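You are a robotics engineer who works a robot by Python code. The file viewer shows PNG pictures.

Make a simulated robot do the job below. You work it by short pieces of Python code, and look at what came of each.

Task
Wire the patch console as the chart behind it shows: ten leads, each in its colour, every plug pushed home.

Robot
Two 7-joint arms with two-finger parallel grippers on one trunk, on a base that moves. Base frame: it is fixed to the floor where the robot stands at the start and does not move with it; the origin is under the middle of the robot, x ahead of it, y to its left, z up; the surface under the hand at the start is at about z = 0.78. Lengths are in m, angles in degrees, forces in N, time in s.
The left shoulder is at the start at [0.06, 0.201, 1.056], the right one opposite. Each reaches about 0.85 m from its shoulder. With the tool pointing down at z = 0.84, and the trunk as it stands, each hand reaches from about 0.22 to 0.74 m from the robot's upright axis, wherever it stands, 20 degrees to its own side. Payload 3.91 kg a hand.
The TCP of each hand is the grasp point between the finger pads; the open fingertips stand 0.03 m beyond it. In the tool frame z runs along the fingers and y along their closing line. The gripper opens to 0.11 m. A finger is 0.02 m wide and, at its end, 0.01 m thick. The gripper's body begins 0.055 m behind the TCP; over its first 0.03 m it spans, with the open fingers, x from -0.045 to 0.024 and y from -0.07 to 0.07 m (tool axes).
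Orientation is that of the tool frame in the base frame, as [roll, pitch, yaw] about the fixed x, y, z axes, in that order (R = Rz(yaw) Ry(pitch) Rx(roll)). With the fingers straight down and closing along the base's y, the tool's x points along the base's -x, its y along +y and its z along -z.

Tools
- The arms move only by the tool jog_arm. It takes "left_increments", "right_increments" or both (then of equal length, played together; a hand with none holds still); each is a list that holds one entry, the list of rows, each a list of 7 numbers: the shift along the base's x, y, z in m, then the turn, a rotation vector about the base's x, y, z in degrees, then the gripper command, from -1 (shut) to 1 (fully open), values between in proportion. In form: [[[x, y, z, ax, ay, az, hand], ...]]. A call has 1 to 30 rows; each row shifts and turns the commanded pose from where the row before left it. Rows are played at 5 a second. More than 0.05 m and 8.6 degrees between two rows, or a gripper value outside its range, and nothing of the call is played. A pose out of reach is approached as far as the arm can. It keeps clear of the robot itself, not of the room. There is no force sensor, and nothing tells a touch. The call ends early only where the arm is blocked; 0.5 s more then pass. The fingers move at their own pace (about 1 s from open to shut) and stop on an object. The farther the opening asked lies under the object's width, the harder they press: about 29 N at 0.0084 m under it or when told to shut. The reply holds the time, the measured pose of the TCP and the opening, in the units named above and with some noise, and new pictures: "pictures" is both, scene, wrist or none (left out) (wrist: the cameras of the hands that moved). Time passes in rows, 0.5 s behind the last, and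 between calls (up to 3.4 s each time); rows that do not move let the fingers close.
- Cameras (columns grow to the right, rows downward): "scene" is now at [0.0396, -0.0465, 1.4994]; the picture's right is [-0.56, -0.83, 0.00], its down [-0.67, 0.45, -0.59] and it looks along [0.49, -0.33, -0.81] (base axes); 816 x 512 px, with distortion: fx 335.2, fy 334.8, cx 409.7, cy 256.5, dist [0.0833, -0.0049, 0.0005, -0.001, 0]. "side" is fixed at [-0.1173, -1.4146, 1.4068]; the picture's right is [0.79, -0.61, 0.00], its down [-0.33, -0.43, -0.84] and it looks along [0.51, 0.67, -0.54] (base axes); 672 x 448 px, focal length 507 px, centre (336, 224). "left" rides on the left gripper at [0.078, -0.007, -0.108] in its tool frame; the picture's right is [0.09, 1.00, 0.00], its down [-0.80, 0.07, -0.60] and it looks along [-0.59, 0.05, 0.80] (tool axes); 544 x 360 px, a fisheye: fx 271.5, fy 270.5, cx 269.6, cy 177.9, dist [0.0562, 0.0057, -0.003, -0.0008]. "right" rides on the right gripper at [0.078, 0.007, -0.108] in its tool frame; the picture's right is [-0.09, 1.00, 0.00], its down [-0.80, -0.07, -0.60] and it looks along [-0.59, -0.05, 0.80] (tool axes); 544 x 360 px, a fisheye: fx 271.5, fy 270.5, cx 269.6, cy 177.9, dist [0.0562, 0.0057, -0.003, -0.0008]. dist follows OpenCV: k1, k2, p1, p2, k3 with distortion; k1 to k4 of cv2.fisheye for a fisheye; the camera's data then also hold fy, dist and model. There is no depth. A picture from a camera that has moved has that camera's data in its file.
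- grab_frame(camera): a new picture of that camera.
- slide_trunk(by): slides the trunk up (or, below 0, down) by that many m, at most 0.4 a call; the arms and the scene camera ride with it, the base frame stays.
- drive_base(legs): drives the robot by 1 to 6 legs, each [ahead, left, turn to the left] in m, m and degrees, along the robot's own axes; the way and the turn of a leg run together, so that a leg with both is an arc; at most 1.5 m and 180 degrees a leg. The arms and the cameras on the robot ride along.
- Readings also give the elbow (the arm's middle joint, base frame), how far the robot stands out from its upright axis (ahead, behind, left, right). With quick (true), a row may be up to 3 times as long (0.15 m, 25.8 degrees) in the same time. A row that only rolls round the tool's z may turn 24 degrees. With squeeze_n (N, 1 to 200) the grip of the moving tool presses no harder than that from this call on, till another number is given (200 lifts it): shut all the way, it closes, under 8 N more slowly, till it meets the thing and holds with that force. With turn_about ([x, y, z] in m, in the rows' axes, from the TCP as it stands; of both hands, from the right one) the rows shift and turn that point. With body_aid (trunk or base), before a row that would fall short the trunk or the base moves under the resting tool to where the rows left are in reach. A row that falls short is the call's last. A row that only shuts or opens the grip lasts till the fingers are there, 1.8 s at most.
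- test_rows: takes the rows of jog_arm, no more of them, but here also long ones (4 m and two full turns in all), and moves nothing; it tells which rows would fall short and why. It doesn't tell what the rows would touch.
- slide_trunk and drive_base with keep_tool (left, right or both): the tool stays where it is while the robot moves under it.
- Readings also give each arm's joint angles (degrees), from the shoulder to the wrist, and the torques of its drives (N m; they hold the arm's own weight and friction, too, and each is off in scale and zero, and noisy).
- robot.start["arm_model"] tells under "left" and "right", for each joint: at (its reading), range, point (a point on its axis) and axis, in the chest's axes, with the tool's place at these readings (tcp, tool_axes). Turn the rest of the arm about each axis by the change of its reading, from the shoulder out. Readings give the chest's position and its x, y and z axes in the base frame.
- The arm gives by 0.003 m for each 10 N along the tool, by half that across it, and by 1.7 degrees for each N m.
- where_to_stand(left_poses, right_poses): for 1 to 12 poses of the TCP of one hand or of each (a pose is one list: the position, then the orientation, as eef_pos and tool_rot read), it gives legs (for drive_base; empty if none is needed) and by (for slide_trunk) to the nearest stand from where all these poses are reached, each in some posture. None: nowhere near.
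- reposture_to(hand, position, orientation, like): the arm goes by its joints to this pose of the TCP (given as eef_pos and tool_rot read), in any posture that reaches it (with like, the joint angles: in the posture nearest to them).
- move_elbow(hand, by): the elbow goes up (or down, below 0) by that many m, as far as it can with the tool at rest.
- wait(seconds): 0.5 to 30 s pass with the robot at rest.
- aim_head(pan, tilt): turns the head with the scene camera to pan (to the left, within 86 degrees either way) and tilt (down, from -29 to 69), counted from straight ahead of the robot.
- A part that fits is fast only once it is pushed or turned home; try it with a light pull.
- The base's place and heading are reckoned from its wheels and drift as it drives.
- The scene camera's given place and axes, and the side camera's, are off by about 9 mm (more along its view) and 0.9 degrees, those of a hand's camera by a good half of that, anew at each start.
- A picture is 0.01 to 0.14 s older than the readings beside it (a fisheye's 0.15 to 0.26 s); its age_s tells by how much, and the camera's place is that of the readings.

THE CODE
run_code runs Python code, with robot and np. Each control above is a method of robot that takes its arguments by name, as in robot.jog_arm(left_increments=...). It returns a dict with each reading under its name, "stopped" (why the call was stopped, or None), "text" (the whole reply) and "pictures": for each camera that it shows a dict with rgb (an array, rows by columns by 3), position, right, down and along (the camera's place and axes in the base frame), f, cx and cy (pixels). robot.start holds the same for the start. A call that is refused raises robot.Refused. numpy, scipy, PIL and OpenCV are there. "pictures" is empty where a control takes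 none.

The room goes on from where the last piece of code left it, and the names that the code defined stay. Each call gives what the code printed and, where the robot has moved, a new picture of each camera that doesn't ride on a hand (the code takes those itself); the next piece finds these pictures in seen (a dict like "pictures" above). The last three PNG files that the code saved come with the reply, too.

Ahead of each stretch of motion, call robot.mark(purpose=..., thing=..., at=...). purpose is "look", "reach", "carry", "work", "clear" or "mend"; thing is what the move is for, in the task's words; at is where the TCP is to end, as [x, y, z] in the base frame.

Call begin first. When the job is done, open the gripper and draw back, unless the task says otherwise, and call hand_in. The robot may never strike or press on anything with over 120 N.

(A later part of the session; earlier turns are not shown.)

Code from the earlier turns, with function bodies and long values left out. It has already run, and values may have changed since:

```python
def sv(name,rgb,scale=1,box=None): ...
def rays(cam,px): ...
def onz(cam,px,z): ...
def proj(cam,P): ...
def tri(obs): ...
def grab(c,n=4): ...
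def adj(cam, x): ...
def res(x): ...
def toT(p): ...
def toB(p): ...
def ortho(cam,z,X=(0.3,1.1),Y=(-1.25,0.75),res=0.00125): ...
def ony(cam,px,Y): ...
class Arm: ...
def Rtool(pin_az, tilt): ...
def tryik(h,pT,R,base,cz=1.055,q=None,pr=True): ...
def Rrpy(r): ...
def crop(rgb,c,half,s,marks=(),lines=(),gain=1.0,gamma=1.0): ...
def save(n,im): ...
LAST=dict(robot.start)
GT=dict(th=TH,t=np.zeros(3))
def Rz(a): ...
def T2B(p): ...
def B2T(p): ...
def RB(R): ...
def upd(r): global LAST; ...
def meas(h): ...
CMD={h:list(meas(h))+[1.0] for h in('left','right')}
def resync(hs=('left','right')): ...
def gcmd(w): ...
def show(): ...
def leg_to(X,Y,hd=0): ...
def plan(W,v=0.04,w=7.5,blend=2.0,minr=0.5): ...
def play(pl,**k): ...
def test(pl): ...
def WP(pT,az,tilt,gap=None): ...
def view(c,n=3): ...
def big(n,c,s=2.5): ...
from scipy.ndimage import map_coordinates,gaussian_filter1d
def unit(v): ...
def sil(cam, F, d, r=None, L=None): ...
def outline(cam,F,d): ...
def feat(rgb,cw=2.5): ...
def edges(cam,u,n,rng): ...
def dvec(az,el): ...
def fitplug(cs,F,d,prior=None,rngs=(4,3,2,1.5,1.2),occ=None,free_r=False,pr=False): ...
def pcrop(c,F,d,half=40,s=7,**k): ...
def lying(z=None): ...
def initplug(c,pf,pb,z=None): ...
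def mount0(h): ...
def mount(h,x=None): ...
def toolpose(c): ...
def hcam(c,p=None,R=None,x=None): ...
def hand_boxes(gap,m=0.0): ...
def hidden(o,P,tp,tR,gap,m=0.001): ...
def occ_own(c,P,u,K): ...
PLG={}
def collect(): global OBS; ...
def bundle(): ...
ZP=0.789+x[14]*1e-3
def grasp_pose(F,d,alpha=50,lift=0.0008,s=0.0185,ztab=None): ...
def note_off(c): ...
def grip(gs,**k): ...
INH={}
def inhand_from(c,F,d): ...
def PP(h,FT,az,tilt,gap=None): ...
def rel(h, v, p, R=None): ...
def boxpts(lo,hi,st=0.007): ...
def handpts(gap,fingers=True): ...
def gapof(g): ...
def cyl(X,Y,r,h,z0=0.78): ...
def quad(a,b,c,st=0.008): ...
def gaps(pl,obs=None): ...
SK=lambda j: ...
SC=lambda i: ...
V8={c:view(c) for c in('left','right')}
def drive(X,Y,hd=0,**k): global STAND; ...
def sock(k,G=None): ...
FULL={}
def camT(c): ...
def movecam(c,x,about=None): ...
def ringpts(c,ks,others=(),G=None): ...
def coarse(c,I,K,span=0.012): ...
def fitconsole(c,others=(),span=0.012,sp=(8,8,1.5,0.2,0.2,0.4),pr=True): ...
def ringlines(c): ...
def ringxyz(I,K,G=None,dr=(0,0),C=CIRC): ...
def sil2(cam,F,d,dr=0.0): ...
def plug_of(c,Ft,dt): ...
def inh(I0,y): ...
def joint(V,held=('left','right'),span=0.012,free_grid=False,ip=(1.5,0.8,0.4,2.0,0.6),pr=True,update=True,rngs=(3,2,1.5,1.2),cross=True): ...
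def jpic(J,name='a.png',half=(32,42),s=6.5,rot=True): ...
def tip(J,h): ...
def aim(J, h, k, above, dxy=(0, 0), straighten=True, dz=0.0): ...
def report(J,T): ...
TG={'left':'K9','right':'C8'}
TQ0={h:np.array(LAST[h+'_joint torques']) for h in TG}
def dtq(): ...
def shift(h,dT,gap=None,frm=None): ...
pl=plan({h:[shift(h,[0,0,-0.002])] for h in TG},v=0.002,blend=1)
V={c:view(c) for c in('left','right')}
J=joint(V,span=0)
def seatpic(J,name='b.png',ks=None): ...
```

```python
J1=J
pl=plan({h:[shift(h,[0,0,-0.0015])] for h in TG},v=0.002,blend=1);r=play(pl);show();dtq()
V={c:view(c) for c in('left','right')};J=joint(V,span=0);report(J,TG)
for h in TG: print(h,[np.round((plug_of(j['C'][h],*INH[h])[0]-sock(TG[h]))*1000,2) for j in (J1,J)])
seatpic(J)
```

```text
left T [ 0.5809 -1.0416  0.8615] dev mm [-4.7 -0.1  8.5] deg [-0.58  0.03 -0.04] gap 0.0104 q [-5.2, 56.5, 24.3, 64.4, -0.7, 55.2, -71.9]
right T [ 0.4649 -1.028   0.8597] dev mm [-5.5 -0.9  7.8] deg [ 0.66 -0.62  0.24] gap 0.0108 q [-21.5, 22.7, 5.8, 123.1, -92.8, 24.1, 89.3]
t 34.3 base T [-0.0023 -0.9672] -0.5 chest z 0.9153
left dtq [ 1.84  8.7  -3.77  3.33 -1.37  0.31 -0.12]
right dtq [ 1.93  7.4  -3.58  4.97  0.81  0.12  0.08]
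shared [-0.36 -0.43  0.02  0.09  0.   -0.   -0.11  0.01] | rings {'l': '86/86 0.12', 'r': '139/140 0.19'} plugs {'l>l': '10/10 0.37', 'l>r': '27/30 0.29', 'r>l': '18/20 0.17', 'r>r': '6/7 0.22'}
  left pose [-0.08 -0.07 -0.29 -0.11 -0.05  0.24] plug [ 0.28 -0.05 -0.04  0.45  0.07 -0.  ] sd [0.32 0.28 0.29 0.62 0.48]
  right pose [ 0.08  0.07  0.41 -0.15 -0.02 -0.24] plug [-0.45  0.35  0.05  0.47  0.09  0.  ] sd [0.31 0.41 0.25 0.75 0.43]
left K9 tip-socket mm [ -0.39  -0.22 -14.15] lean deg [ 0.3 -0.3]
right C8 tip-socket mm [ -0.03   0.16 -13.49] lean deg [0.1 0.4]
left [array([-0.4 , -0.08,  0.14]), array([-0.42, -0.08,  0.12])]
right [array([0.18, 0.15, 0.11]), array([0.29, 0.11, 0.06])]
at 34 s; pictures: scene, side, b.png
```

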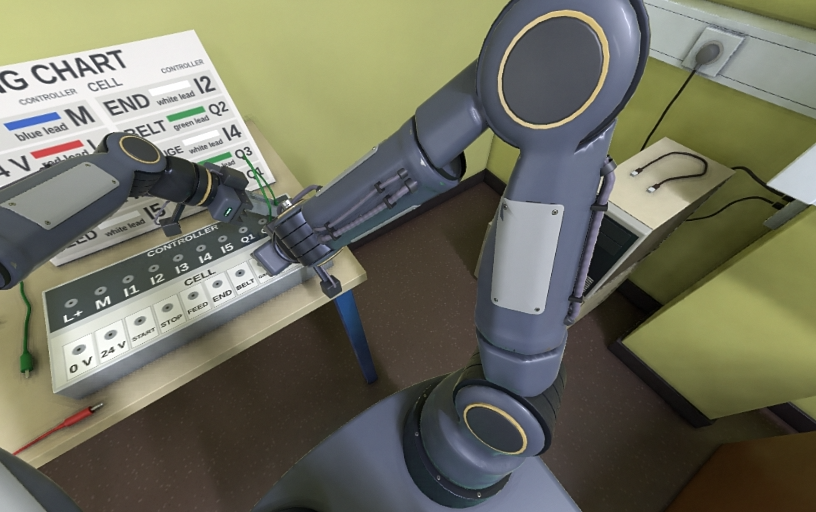

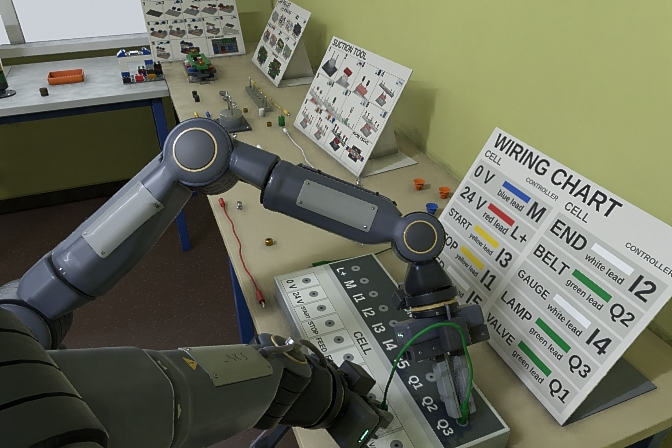

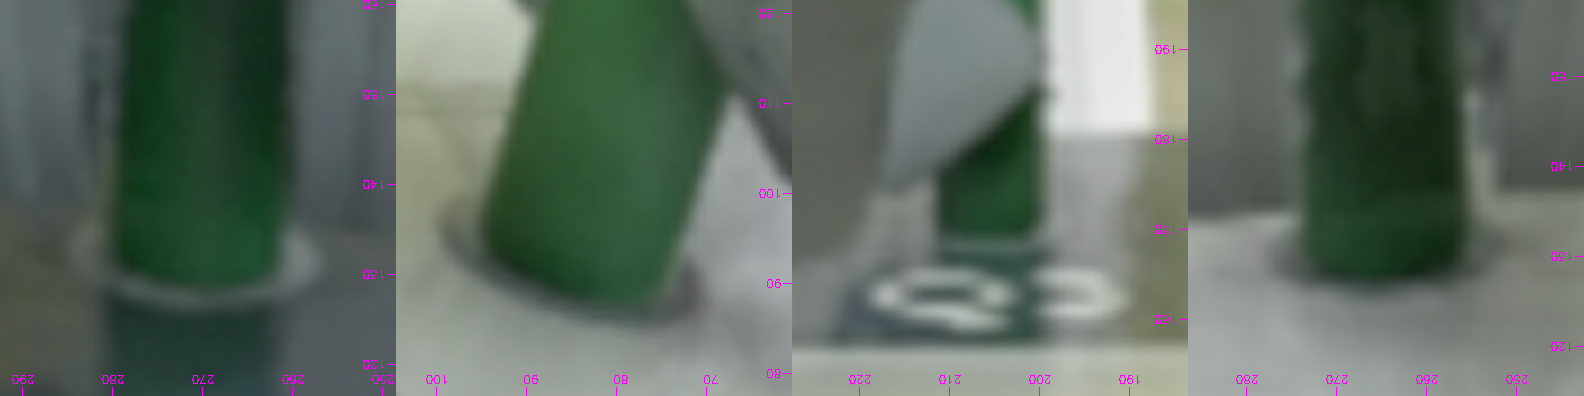

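```python
pl=plan({h:[shift(h,[0,0,0.0076])] for h in TG},v=0.004,blend=1);r=play(pl);show();dtq()
V={c:view(c) for c in('left','right')};J=joint(V,span=0,pr=False)
def faces(J):
    for h in J['Pl']: print(h,TG[h],'face-socket mm',np.round((plug_of(J['C'][h],*INH[h])[0]-sock(TG[h]))*1000,2))
faces(J);seatpic(J)
```

```text
left T [ 0.5808 -1.0425  0.8617] dev mm [-4.5 -0.6  1.1] deg [ 0.02  0.25 -0.03] gap 0.0104 q [-5.6, 56.2, 24.0, 64.3, -1.0, 55.7, -71.4]
right T [ 0.4651 -1.0284  0.8599] dev mm [-4.9 -0.8  0.4] deg [0.54 0.17 0.2 ] gap 0.0108 q [-21.4, 22.3, 6.1, 122.7, -89.2, 24.2, 85.8]
t 35.2 base T [-0.0026 -0.9678] -0.48 chest z 0.9134
left dtq [-0.07 -0.61 -0.1   0.61 -0.05  0.39 -0.01]
right dtq [ 1.01 -0.87 -1.24 -0.53 -0.15  0.62  0.01]
left K9 face-socket mm [-0.37 -0.1   0.08]
right C8 face-socket mm [0.3  0.18 0.07]
at 35 s; pictures: scene, side, b.png
```

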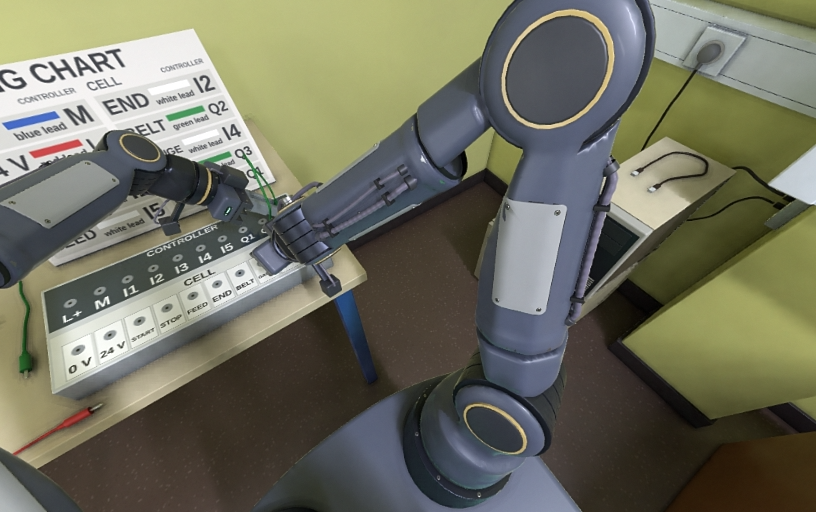

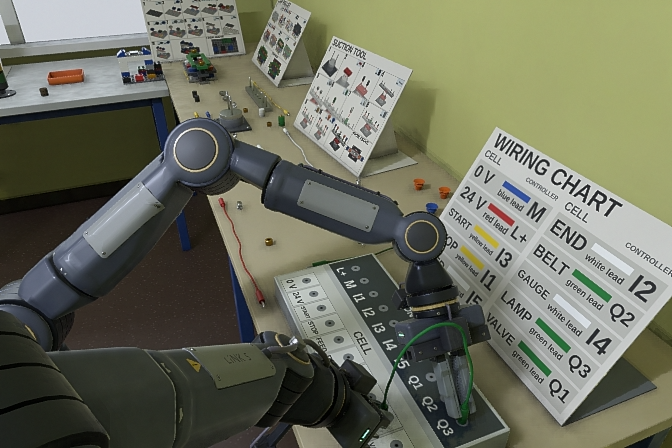

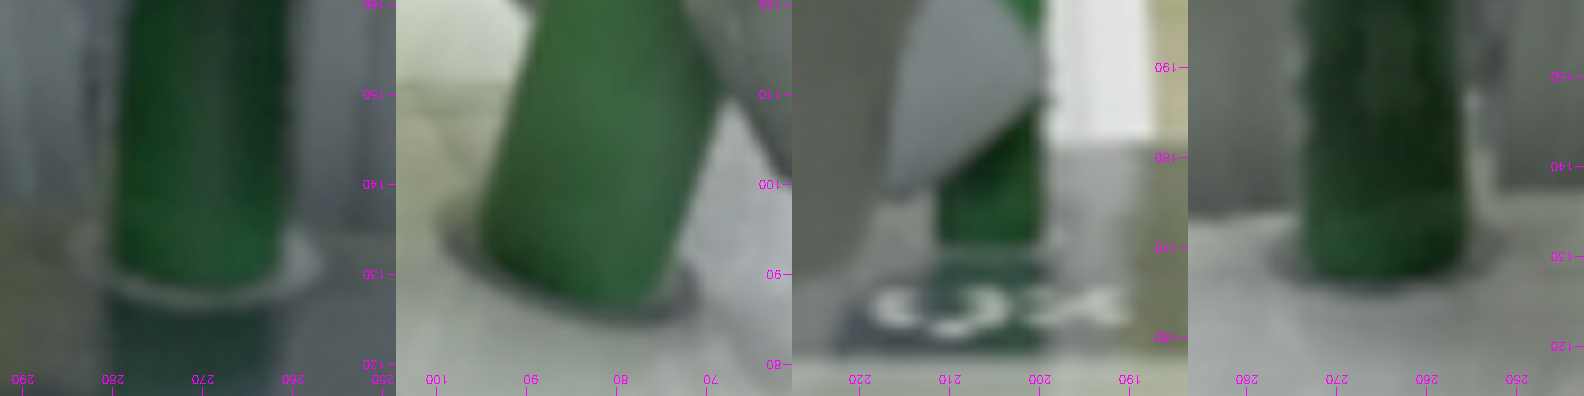

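```python
def lean(h):
    z=(Rz(GT['th']).T@CMD[h][1])[:,2];return unit([-z[0],-z[1],0])
def release(gap=0.024,back={'left':0.07,'right':0.07},up={'left':0.06,'right':0.05},hs=('left','right')):
    W={h:[shift(h,lean(h)*0.025+[0,0,0.012]),shift(h,lean(h)*back[h]+[0,0,up[h]])] for h in hs}
    robot.mark(purpose='clear',thing='plugged lead',at=[float(a) for a in W[hs[-1]][-1][0]])
    grip({h:gcmd(gap) for h in hs});play(plan(W,v=[0.015,0.035],blend=2))
    for h in hs: FULL[TG[h]]=COL
COL='green';release();show()
V={c:view(c) for c in('left','right','side')};big('a.png',V['left']);big('b.png',V['right']);save('c.png',crop(V['side']['rgb'],(420,360),88,5))
print(B2T(tri([(hcam(V8['left']),(1077/2.5,399/2.5)),(hcam(V8['right']),(222/2.5,415/2.5))])[0]))
```

```text
left T [ 0.5817 -0.9712  0.9212] dev mm [-4.1  0.5  0.6] deg [-0.08  0.25 -0.13] gap 0.0248 q [0.0, 48.0, 25.6, 63.8, 0.4, 65.5, -73.7]
right T [ 0.3973 -1.0461  0.9099] dev mm [-4.3 -2.4  0.4] deg [ 0.39 -0.17  0.21] gap 0.0236 q [-23.3, 6.0, 11.1, 130.9, -69.5, 29.5, 70.5]
t 37.7 base T [-0.003  -0.9675] -0.5 chest z 0.9138
[ 0.913  -0.6142  0.7848]
at 38 s; pictures: scene, side, a.png, b.png, c.png
```

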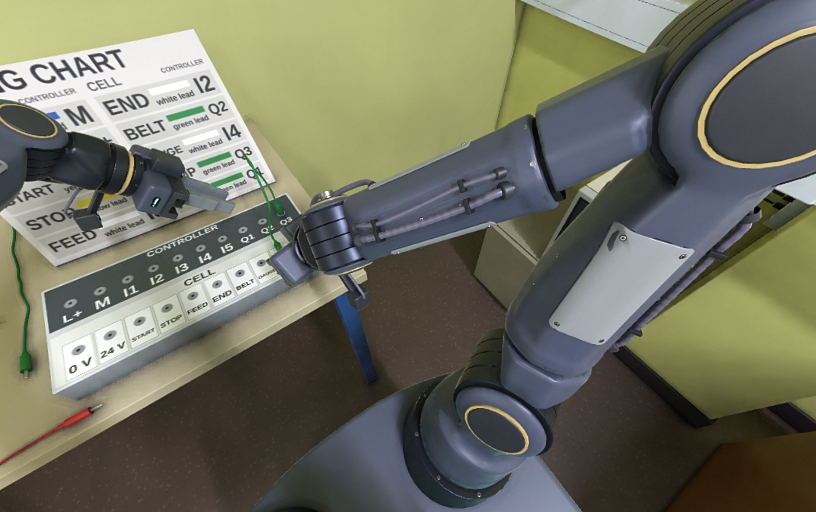

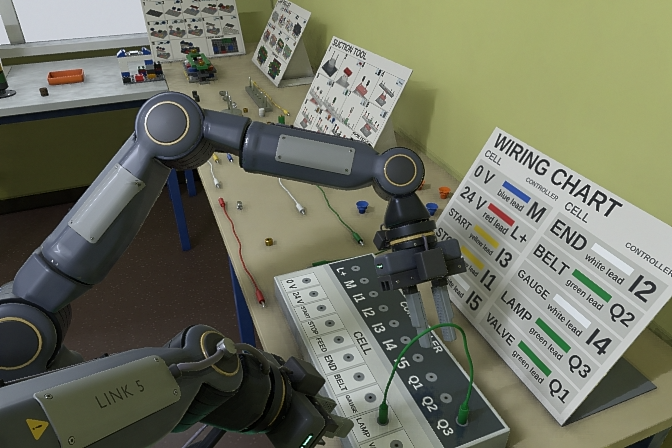

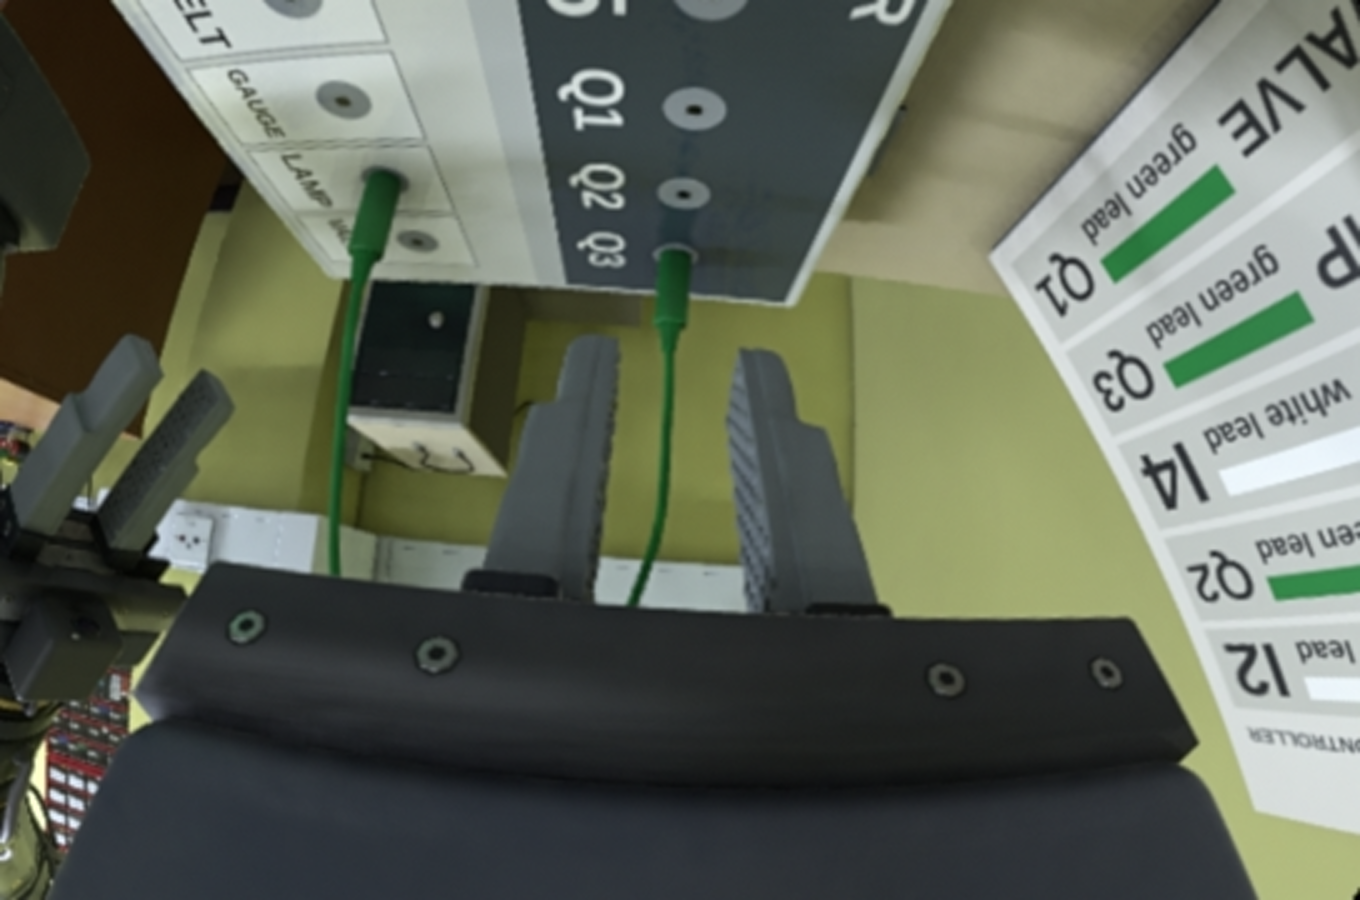

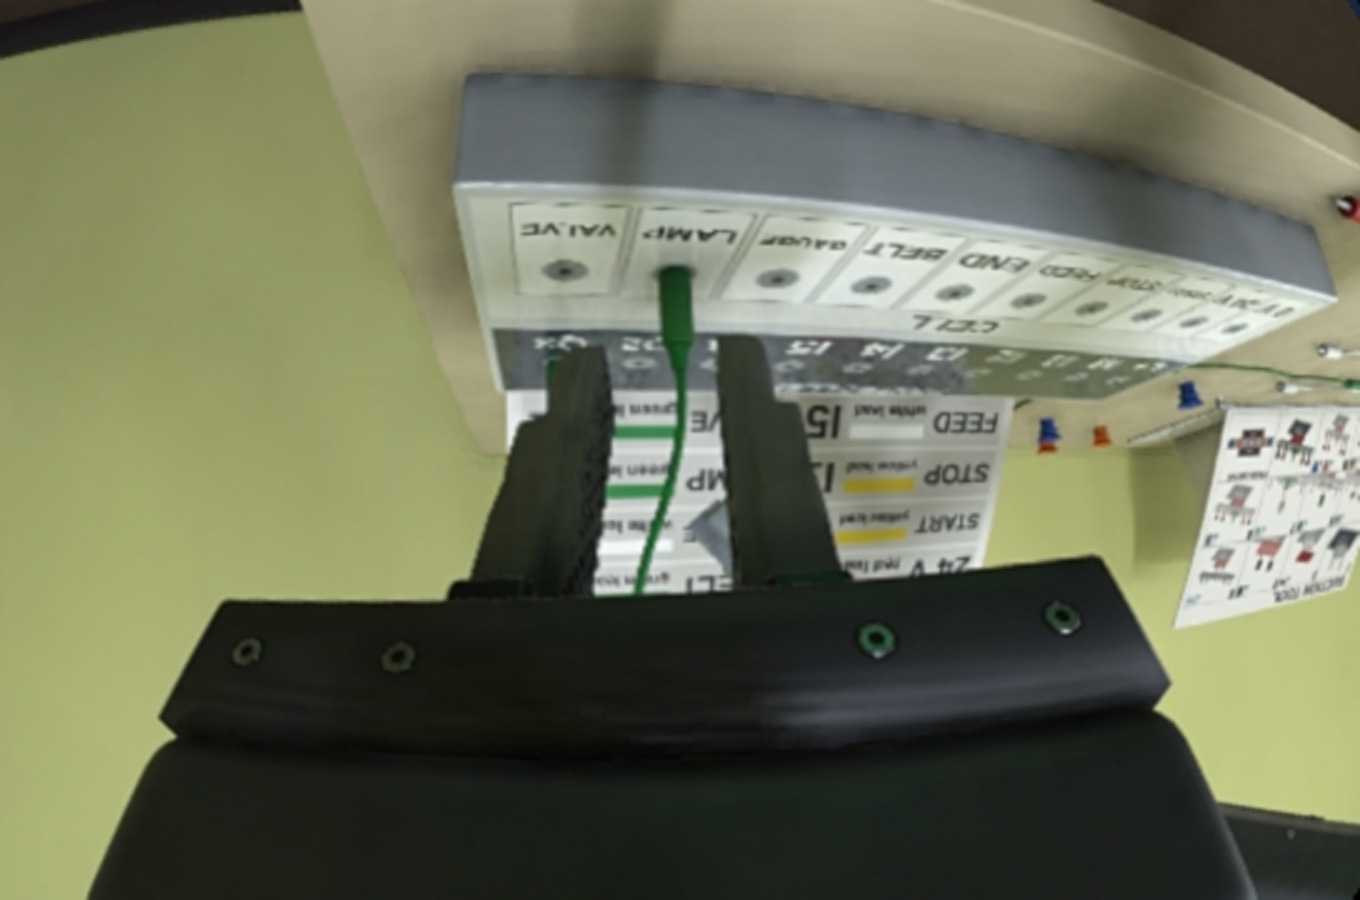

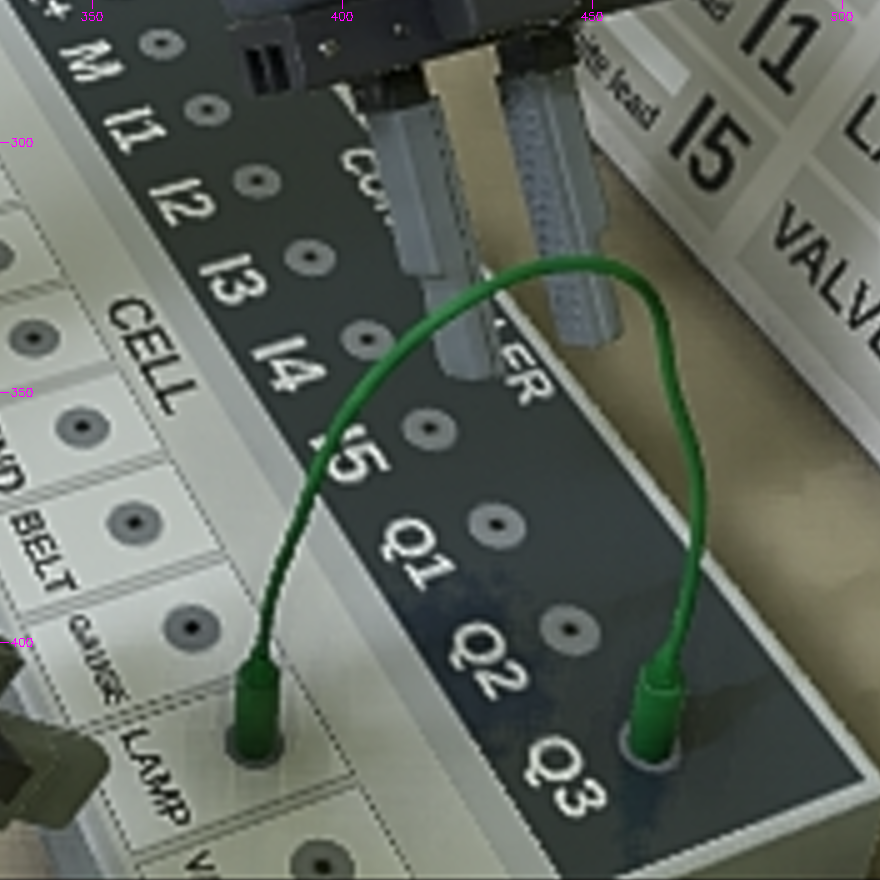

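```python
COLS={'green':(50,125,60),'white':(225,230,230),'yellow':(215,185,45),'blue':(50,85,180),'red':(180,45,45)}
def colscore(rgb,col):
    f=rgb.astype(np.float32)+12;R,G,B=f[...,0],f[...,1],f[...,2];S=R+G+B
    s={'green':(G-R)/S*4,'red':(R-G)/S*3,'blue':(B-R)/S*3+0.2,'yellow':((R+G)/2-B)/S*4-0.3,'white':(B-(R+G)/2)/S*8+0.6+(S/3-170)/200}[col]
    return np.clip(s,0,1)
def findplug(c,FT,dT,col,span=0.02,aspan=16):
    # coarse search for a lying plug near its expected place (table frame), then the edge fit; base frame out
    sc=colscore(c['rgb'],col);F0=T2B([FT[0],FT[1],ZP]);d0=Rz(GT['th'])@unit([dT[0],dT[1],0]);best=(-9,)
    ins=np.array([(t,s) for t in np.linspace(0.002,0.026,7) for s in(-0.004,0,0.004)]);out=np.array([(t,s) for t in np.linspace(0.002,0.026,5) for s in(-0.009,0.009)]+[(t,s) for t in(-0.005,0.033) for s in(-0.005,0.005)]*3)
    g=np.arange(-span,span+1e-9,0.0015);D=np.array([(a,b,0) for a in g for b in g])
    for a in np.arange(-aspan,aspan+1,4):
        d=Rz(np.radians(a))@d0;n=np.cross([0,0,1],d);v=[]
        for Q in(ins,out):
            P=(F0+D[:,None]-Q[:,:1]*d+Q[:,1:]*n).reshape(-1,3);u=proj(c,P);v.append(map_coordinates(sc,u.T[::-1],order=1).reshape(len(D),-1).mean(1))
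        s=v[0]-v[1];j=s.argmax()
        if s[j]>best[0]: best=(s[j],F0+D[j],d)
    F,d,info=fitplug([c],best[1],best[2],lying(),occ=occ_own,free_r=True,pr=True);print('  score %.2f'%best[0],'off map mm',np.round((B2T(F)-FT)[:2]*1000,1))
    return F,d,info
MAP={n:(np.array([F[0],F[1],ZP]),d) for n,(F,d) in PLG.items()}
def pre(FT,dT,alpha=50,lift=0.028,gap=0.03):
    p,R=grasp_pose(T2B(FT),Rz(GT['th'])@np.array(dT,float),alpha,lift);return p,R,gcmd(gap)
def fixcmd():
    # take the mean offset between readings and my running command out of the command (no motion)
    for h in('left','right'):
        v=view(h,1);p,R=toolpose(v);CMD[h][0]=p;CMD[h][1]=R
print(MAP['g2R'],MAP['g2L'])
robot.mark(purpose='reach',thing='second green lead',at=[float(a) for a in pre(*MAP['g2R'],lift=0.001)[0]])
r=drive(0.04,-0.37);fixcmd();show()
W={'right':[WP([0.53,-0.52,0.92],-125,0,0.03),WP([0.645,-0.54,0.875],-90,38),pre(*MAP['g2R'])],'left':[WP([0.61,-0.22,0.925],90,-20,0.028),WP([0.645,-0.17,0.90],90,0),None]}
pl=plan(W,blend=3);test(pl);gaps(pl)
```

```text
(array([ 0.6465, -0.5741,  0.7859]), array([ 0., -1.,  0.])) (array([ 0.6454, -0.1754,  0.7859]), array([0., 1., 0.]))
left T [ 0.6221 -0.3621  0.9215] dev mm [ 0.1 -1.1  0.8] deg [-0.   -0.01  0.05] gap 0.0248 q [-0.1, 48.1, 25.6, 63.8, 0.4, 65.4, -73.7]
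right T [ 0.4361 -0.4359  0.9102] dev mm [ 0.4  0.5 -0.5] deg [ 0.01 -0.02 -0.03] gap 0.0236 q [-23.3, 6.0, 11.2, 130.9, -69.3, 29.6, 70.5]
t 41.1 base T [ 0.0363 -0.3587] -0.2 chest z 0.9159
20 rows: every row is in reach
{'hands': (0.1069, 19), 'r:cup1': (0.0328, 19)}
at 41 s; pictures: scene, side
```

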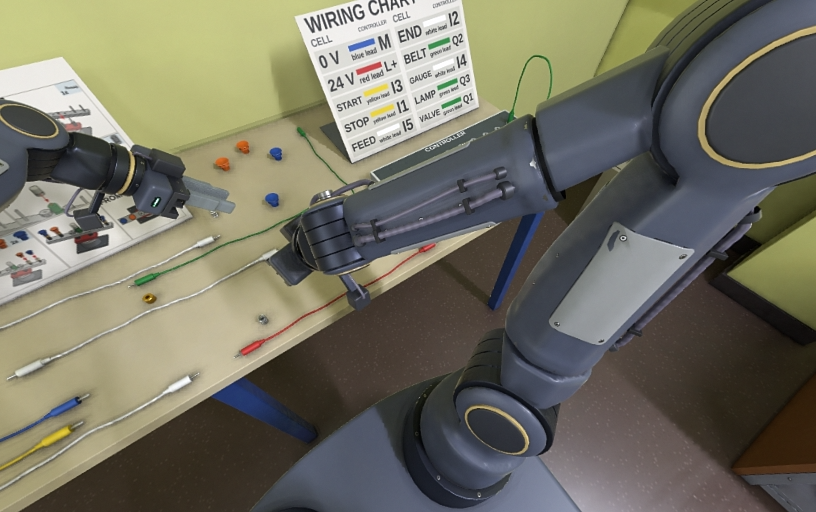

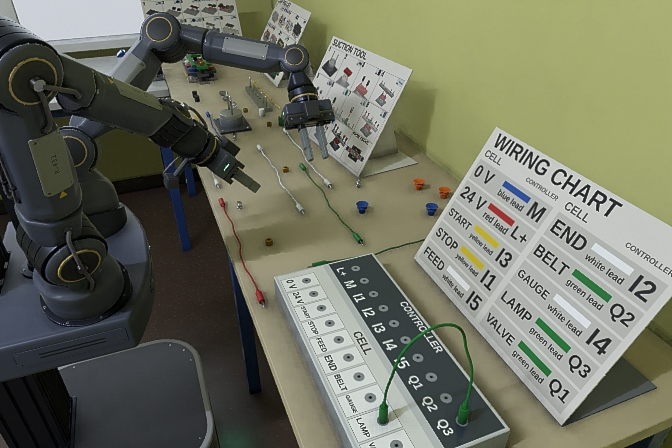

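```python
r=play(pl);show();COL='green'
v=view('right');c=hcam(v);F,d,info=findplug(c,*MAP['g2R'],COL)
vl=view('left');cL=hcam(vl);FL,dL,_=findplug(cL,*MAP['g2L'],COL)
save('a.png',np.hstack([pcrop(c,F,d,(50,55),6),pcrop(cL,FL,dL,(50,55),6)]));big('b.png',v,2)
p,R=grasp_pose(F,d,lift=0.001);p,R=rel('right',c,p,R);pl=plan({'right':[(p,R,None)]},v=0.012,blend=2);gaps(pl)
```

```text
left T [ 0.6451 -0.1684  0.9002] dev mm [0.1 1.6 0.2] deg [-0.1 -0.   0.1] gap 0.0279 q [-3.5, 45.8, 9.1, 55.7, -26.2, 83.3, -75.6]
right T [ 0.6482 -0.5382  0.8317] dev mm [ 1.7  2.4 -1.2] deg [-0.1  -0.13  0.16] gap 0.0297 q [-18.8, 65.3, 0.2, 54.7, -63.8, 95.1, -55.5]
t 45.6 base T [ 0.0363 -0.3589] -0.2 chest z 0.9158
F [ 0.6439 -0.5715  0.7859] d [ 0.0064 -1.      0.0001] r,L 5.61 27.43 [(37, 0.25)]
  score 0.94 off map mm [-2.6  2.7]
F [ 0.643  -0.1724  0.7859] d [0.0001 1.     0.0008] r,L 5.54 27.13 [(37, 0.16)]
  score 0.92 off map mm [-2.3  3. ]
{'hands': (0.1067, 1), 'r:cup1': (0.0068, 4)}
at 46 s; pictures: scene, side, a.png, b.png
```

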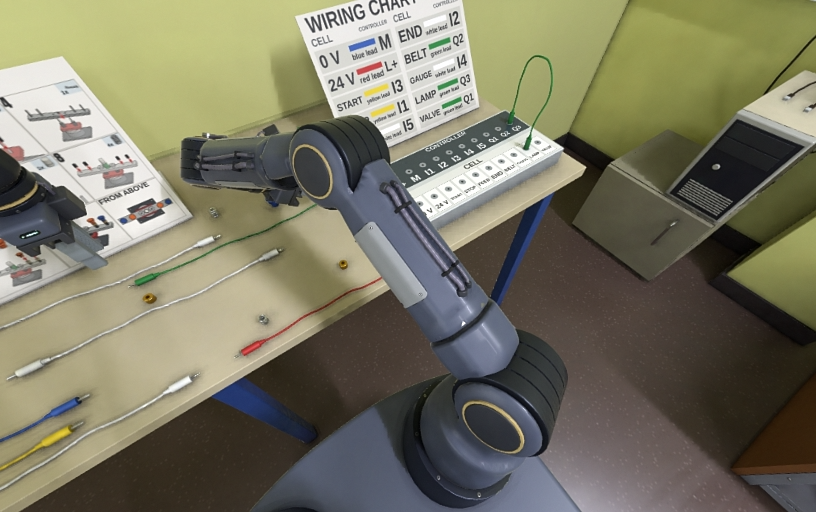

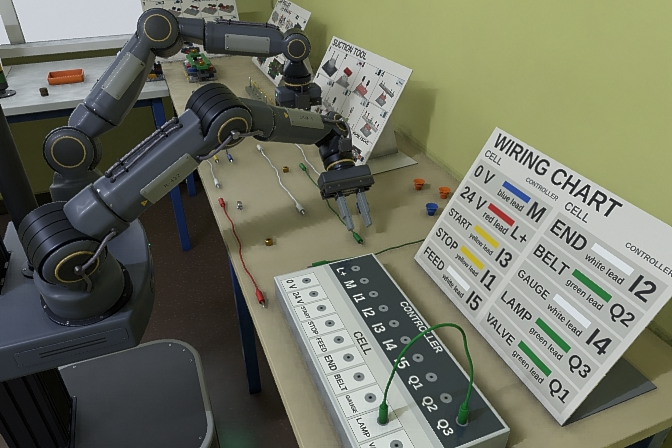

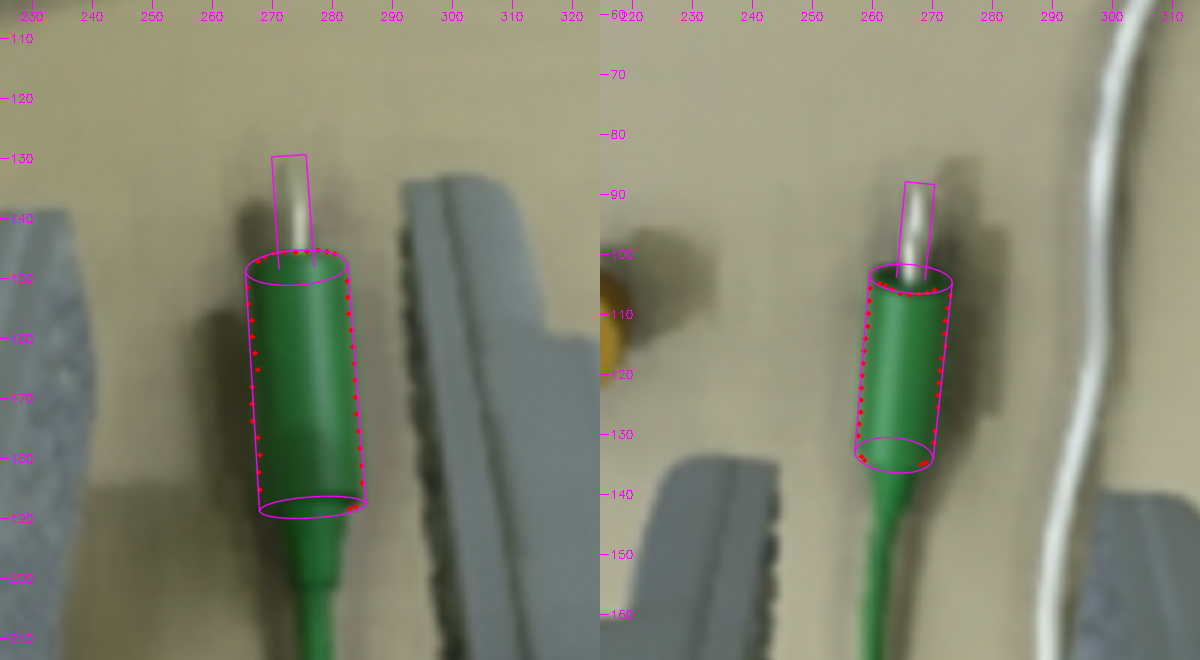

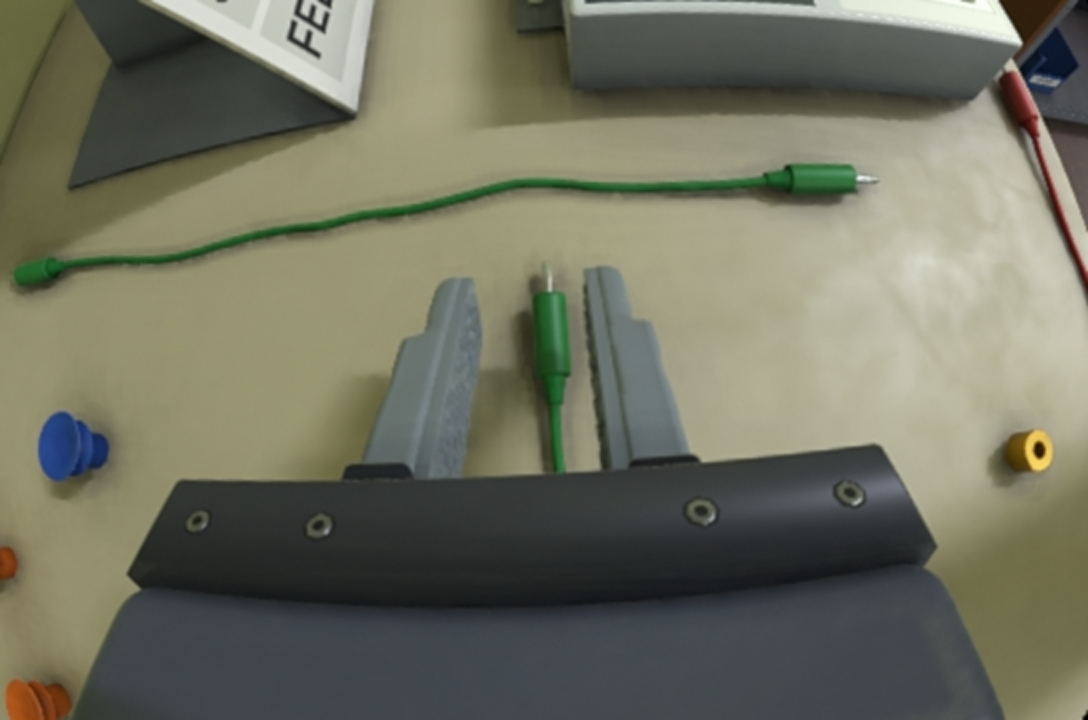

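```python
def take(h,c,F,d,alpha=50,lift=0.001,tol=0.005):
    p,R=grasp_pose(F,d,alpha,lift);p,R=rel(h,c,p,R);play(plan({h:[(p,R,None)]},v=0.012,blend=2))
    c2=hcam(view(h));F2,d2,info=fitplug([c2],F,d,lying(),occ=occ_own,free_r=True,pr=True);Ft,dt=inhand_from(c2,F2,d2);print('  in hand',Ft,dt)
    im=pcrop(c2,F2,d2,(45,55),5)
    if abs(Ft[1])>tol or info[0][0]<15: print('NOT CLOSING');return im,False
    grip({h:-1});print('  gap',LAST[h+'_finger_gap'])
    Ft[1]=0;dt[1]=0;dt=unit(dt);INH[h]=(Ft+0.001*dt,dt)
    return im,0.009<LAST[h+'_finger_gap']<0.0125
im,ok=take('right',c,F,d);ims=[im]
FR=B2T(F)
if ok:
    p,R=grasp_pose(FL,dL,lift=0.028)
    robot.mark(purpose='reach',thing='second green lead, other plug',at=[float(a) for a in grasp_pose(FL,dL)[0]])
    pl=plan({'right':[PP('right',FR+[0,0.002,0.014],-90,44),PP('right',FR+[0,0.026,0.03],-90,0)],'left':[None,(p,R,gcmd(0.026))]},blend=2.5,minr=[1.5,1]);test(pl);gaps(pl)
    r=play(pl);show()
    v=view('left');c=hcam(v);F,d,info=findplug(c,B2T(FL),dL@Rz(GT['th']),COL);ims.append(pcrop(c,F,d,(45,55),5));big('b.png',v,2)
save('a.png',np.hstack(ims))
```

```text
F [ 0.6428 -0.5711  0.7859] d [-0.0046 -1.     -0.0006] r,L 5.56 26.65 [(30, 0.27)]
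  in hand [0.0043 0.0007 0.0382] [0.6414 0.0088 0.7672]
  gap 0.0107
11 rows: every row is in reach
{'hands': (0.0597, 7), 'r:cup1': (0.0103, 0), 'l:nut2': (0.0193, 10)}
left T [ 0.6436 -0.2048  0.8319] dev mm [ 0.5  1.1 -1. ] deg [-0.2   0.13 -0.04] gap 0.0258 q [-25.2, 66.7, -10.2, 53.6, -53.9, 93.3, -56.8]
right T [ 0.6447 -0.5382  0.8529] dev mm [ 0.8  2.4 -1.9] deg [ 0.  -0.2  0. ] gap 0.0107 q [2.6, 49.7, 21.4, 59.7, -36.6, 79.7, -69.2]
t 51.1 base T [ 0.0363 -0.3589] -0.2 chest z 0.9141
F [ 0.6429 -0.1754  0.7859] d [ 0.0039  1.     -0.0006] r,L 5.92 27.36 [(39, 0.23)]
  score 0.94 off map mm [-0.1 -3. ]
at 51 s; pictures: scene, side, b.png, a.png
```

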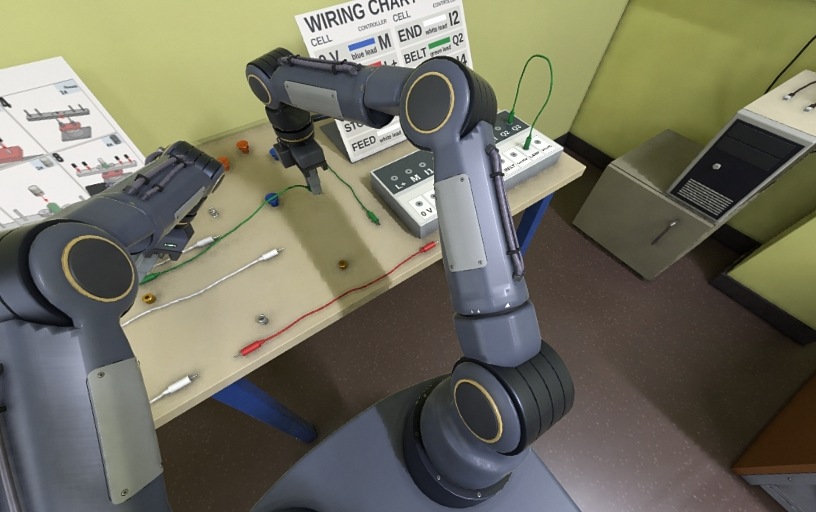

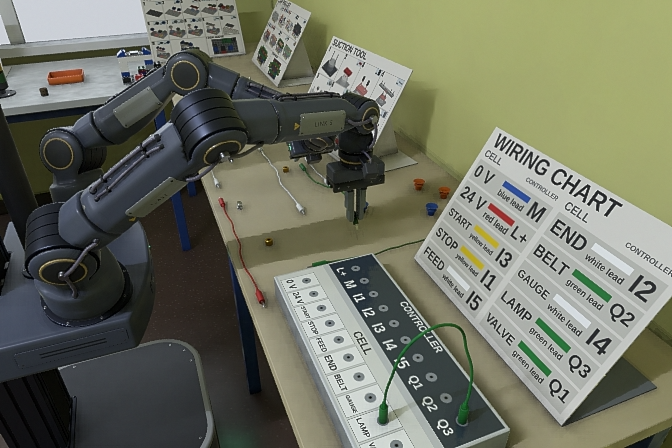

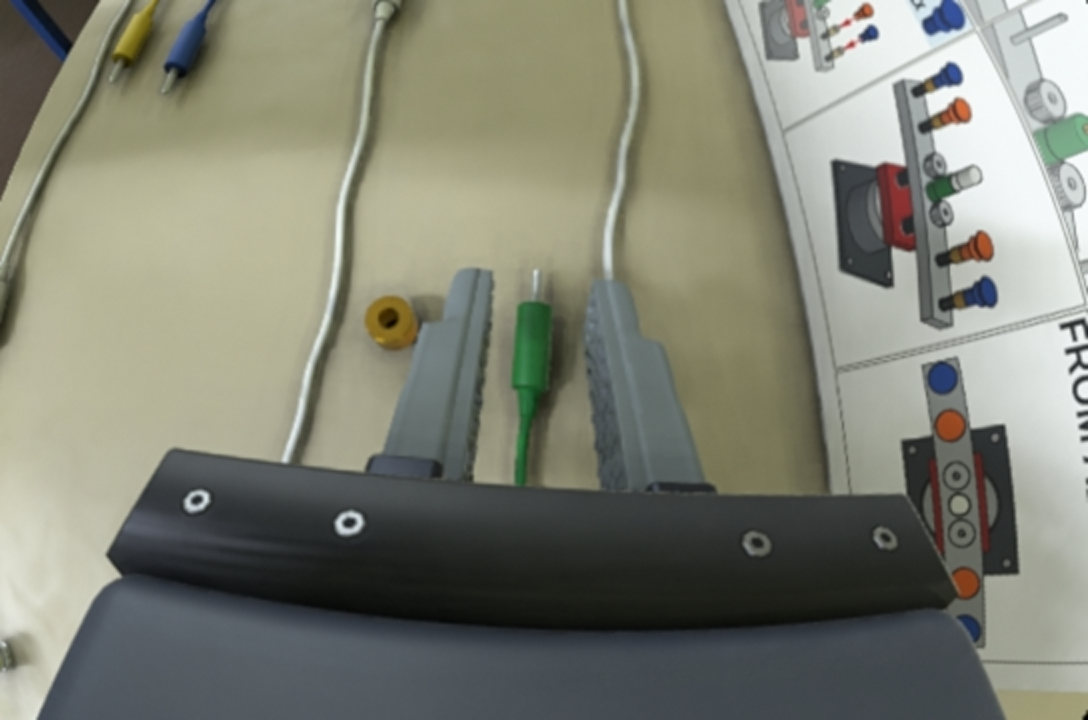

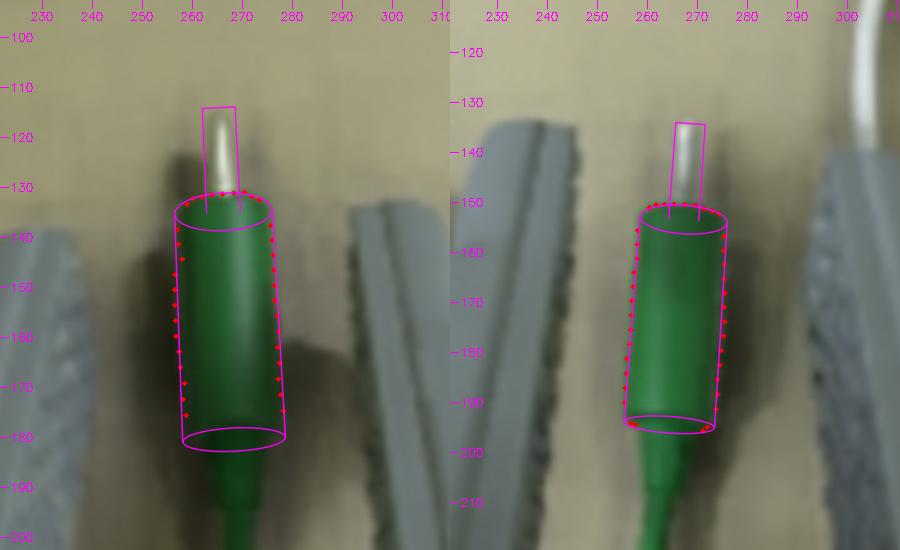

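```python
def baseT():
    b=LAST['robot x, y, heading'];return B2T([b[0],b[1],0])
def FT_of(h): return B2T(CMD[h][0]+CMD[h][1]@INH[h][0])
def carry_plan(azR=-165,xR=0.46,z=0.90,azL=90,off=0.065):
    global YSTAND
    K,C=sock(TG['left']),sock(TG['right']);YSTAND=(K[1]+C[1])/2+off;xb,yb,_=baseT()
    L=FT_of('left');R=FT_of('right');Lf=np.array([K[0]+xb,K[1]-YSTAND+yb,z]);Rf=np.array([xR+xb,C[1]-YSTAND+yb,z])
    m=(L+R)/2;L2=np.array([L[0]*0.6+Lf[0]*0.4,m[1]+0.10,z-0.025]);R2=np.array([R[0]*0.5+Rf[0]*0.5,m[1]-0.16,z-0.025])
    L3=np.array([Lf[0],(L2[1]+Lf[1])/2+0.01,z]);R3=np.array([Rf[0]-0.01,(R2[1]+Rf[1])/2-0.01,z])
    W={'left':[PP('left',L+[0,-0.004,0.017],90,45),PP('left',L2,90,-15),PP('left',L3,(90+azL)/2,-40),PP('left',Lf,azL,-40)],
       'right':[None,PP('right',R2,-90+(azR+90)*0.2,-30),PP('right',R3,-90+(azR+90)*0.6,-40),PP('right',Rf,azR,-40)]}
    return plan(W,blend=3,minr=[1.5,1,1,1])
def mark_carry(name): robot.mark(purpose='carry',thing=name,at=[float(a) for a in PP('right',sock(TG['right'])+[0,0,0.018],-165,-40)[0]])
im,ok=take('left',c,F-Rz(GT['th'])@[0.001,0,0],d);save('a.png',im)
TG={'left':'K8','right':'C6'}
if ok:
    pl=carry_plan();test(pl);gaps(pl);print(YSTAND)
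```

```text
F [ 0.642  -0.1765  0.7859] d [-0.0233  0.9997 -0.0007] r,L 5.62 27.75 [(35, 0.28)]
  in hand [0.0049 0.001  0.0389] [ 0.6365 -0.0295  0.7707]
  gap 0.0105
21 rows: every row is in reach
{'hands': (0.059, 20), 'l:nut2': (0.0195, 0)}
-0.9194899999999999
at 53 s; pictures: scene, side, a.png
```

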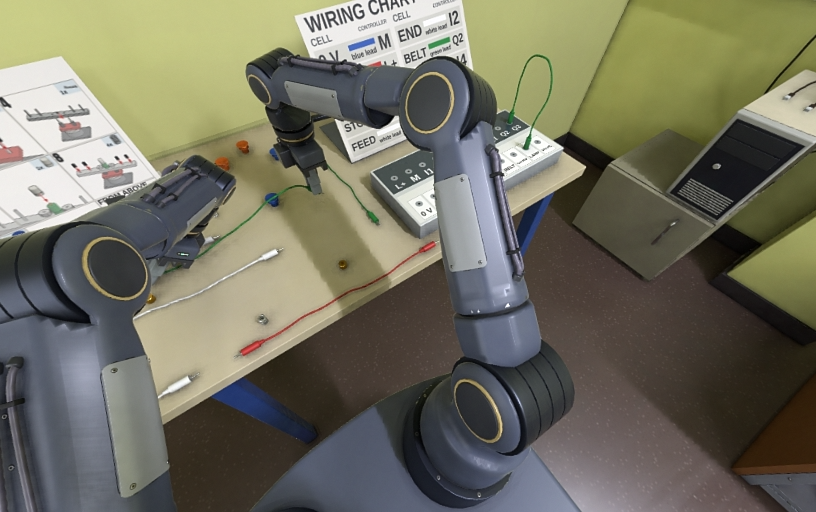

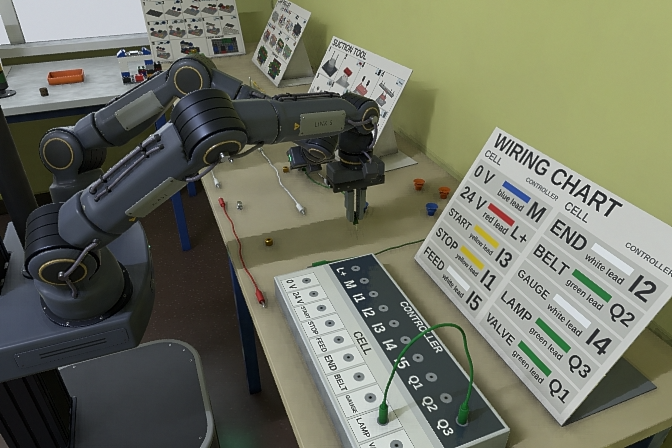

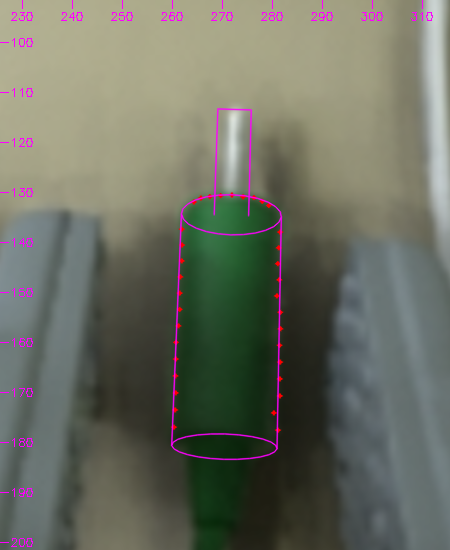

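```python
mark_carry('green lead to BELT and Q2');r=play(pl);show()
r=drive(0.0,YSTAND+0.008);fixcmd();show()
def look2(**k):
    global V,J
    V={c:view(c) for c in('left','right')};J=joint(V,**k);report(J,TG);return J
look2(span=0.014);jpic(J);big('b.png',V['left'],2);big('c.png',V['right'],2)
```

```text
left T [ 0.6177 -0.4403  0.9327] dev mm [ 0.2  1.3 -1.2] deg [-0.    0.15 -0.13] gap 0.0105 q [-9.3, 52.1, 25.2, 59.1, -1.7, 63.2, -65.2]
right T [ 0.4766 -0.3885  0.9335] dev mm [0.8 1.9 0.5] deg [-0.03  0.1   0.1 ] gap 0.0107 q [-20.6, 14.9, 19.2, 118.1, -63.7, 36.8, 65.3]
t 57.7 base T [ 0.0363 -0.3589] -0.2 chest z 0.915
left T [ 0.5802 -1.0087  0.9331] dev mm [-0.2 -0.7 -0.1] deg [-0.02 -0.03  0.03] gap 0.0105 q [-9.3, 52.2, 25.2, 58.9, -1.7, 63.3, -65.3]
right T [ 0.4404 -0.9583  0.9333] dev mm [ 1.1  0.6 -0. ] deg [ 0.03 -0.04  0.07] gap 0.0107 q [-20.5, 14.9, 19.3, 118.1, -63.7, 36.8, 65.3]
t 61.2 base T [ 0.0006 -0.9288] 0.1 chest z 0.9147
shared [ 3.76  5.2  -0.03 -0.    0.   -0.   -0.17 -0.04] | rings {'l': '42/42 0.12', 'r': '360/360 0.16'} plugs {'l>l': '19/25 0.39', 'l>r': '21/21 0.18', 'r>l': '32/33 0.26', 'r>r': '21/22 0.26'}
  left pose [ 0.37 -0.05 -0.04 -0.13  0.07  0.19] plug [-0.87 -0.43 -0.06  0.24 -0.23 -0.19] sd [0.19 0.3  0.15 0.53 0.43]
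  right pose [-0.34  0.08  0.04 -0.11 -0.08 -0.2 ] plug [ 1.44 -0.61 -0.38  0.26 -0.09  0.13] sd [0.18 0.37 0.13 1.36 0.29]
left K8 tip-socket mm [ 3.21 -1.26 59.97] lean deg [-0.5 -0.3]
right C6 tip-socket mm [-21.33  -2.86  58.7 ] lean deg [-0.2 -0.3]
at 61 s; pictures: scene, side, a.png, b.png, c.png
```

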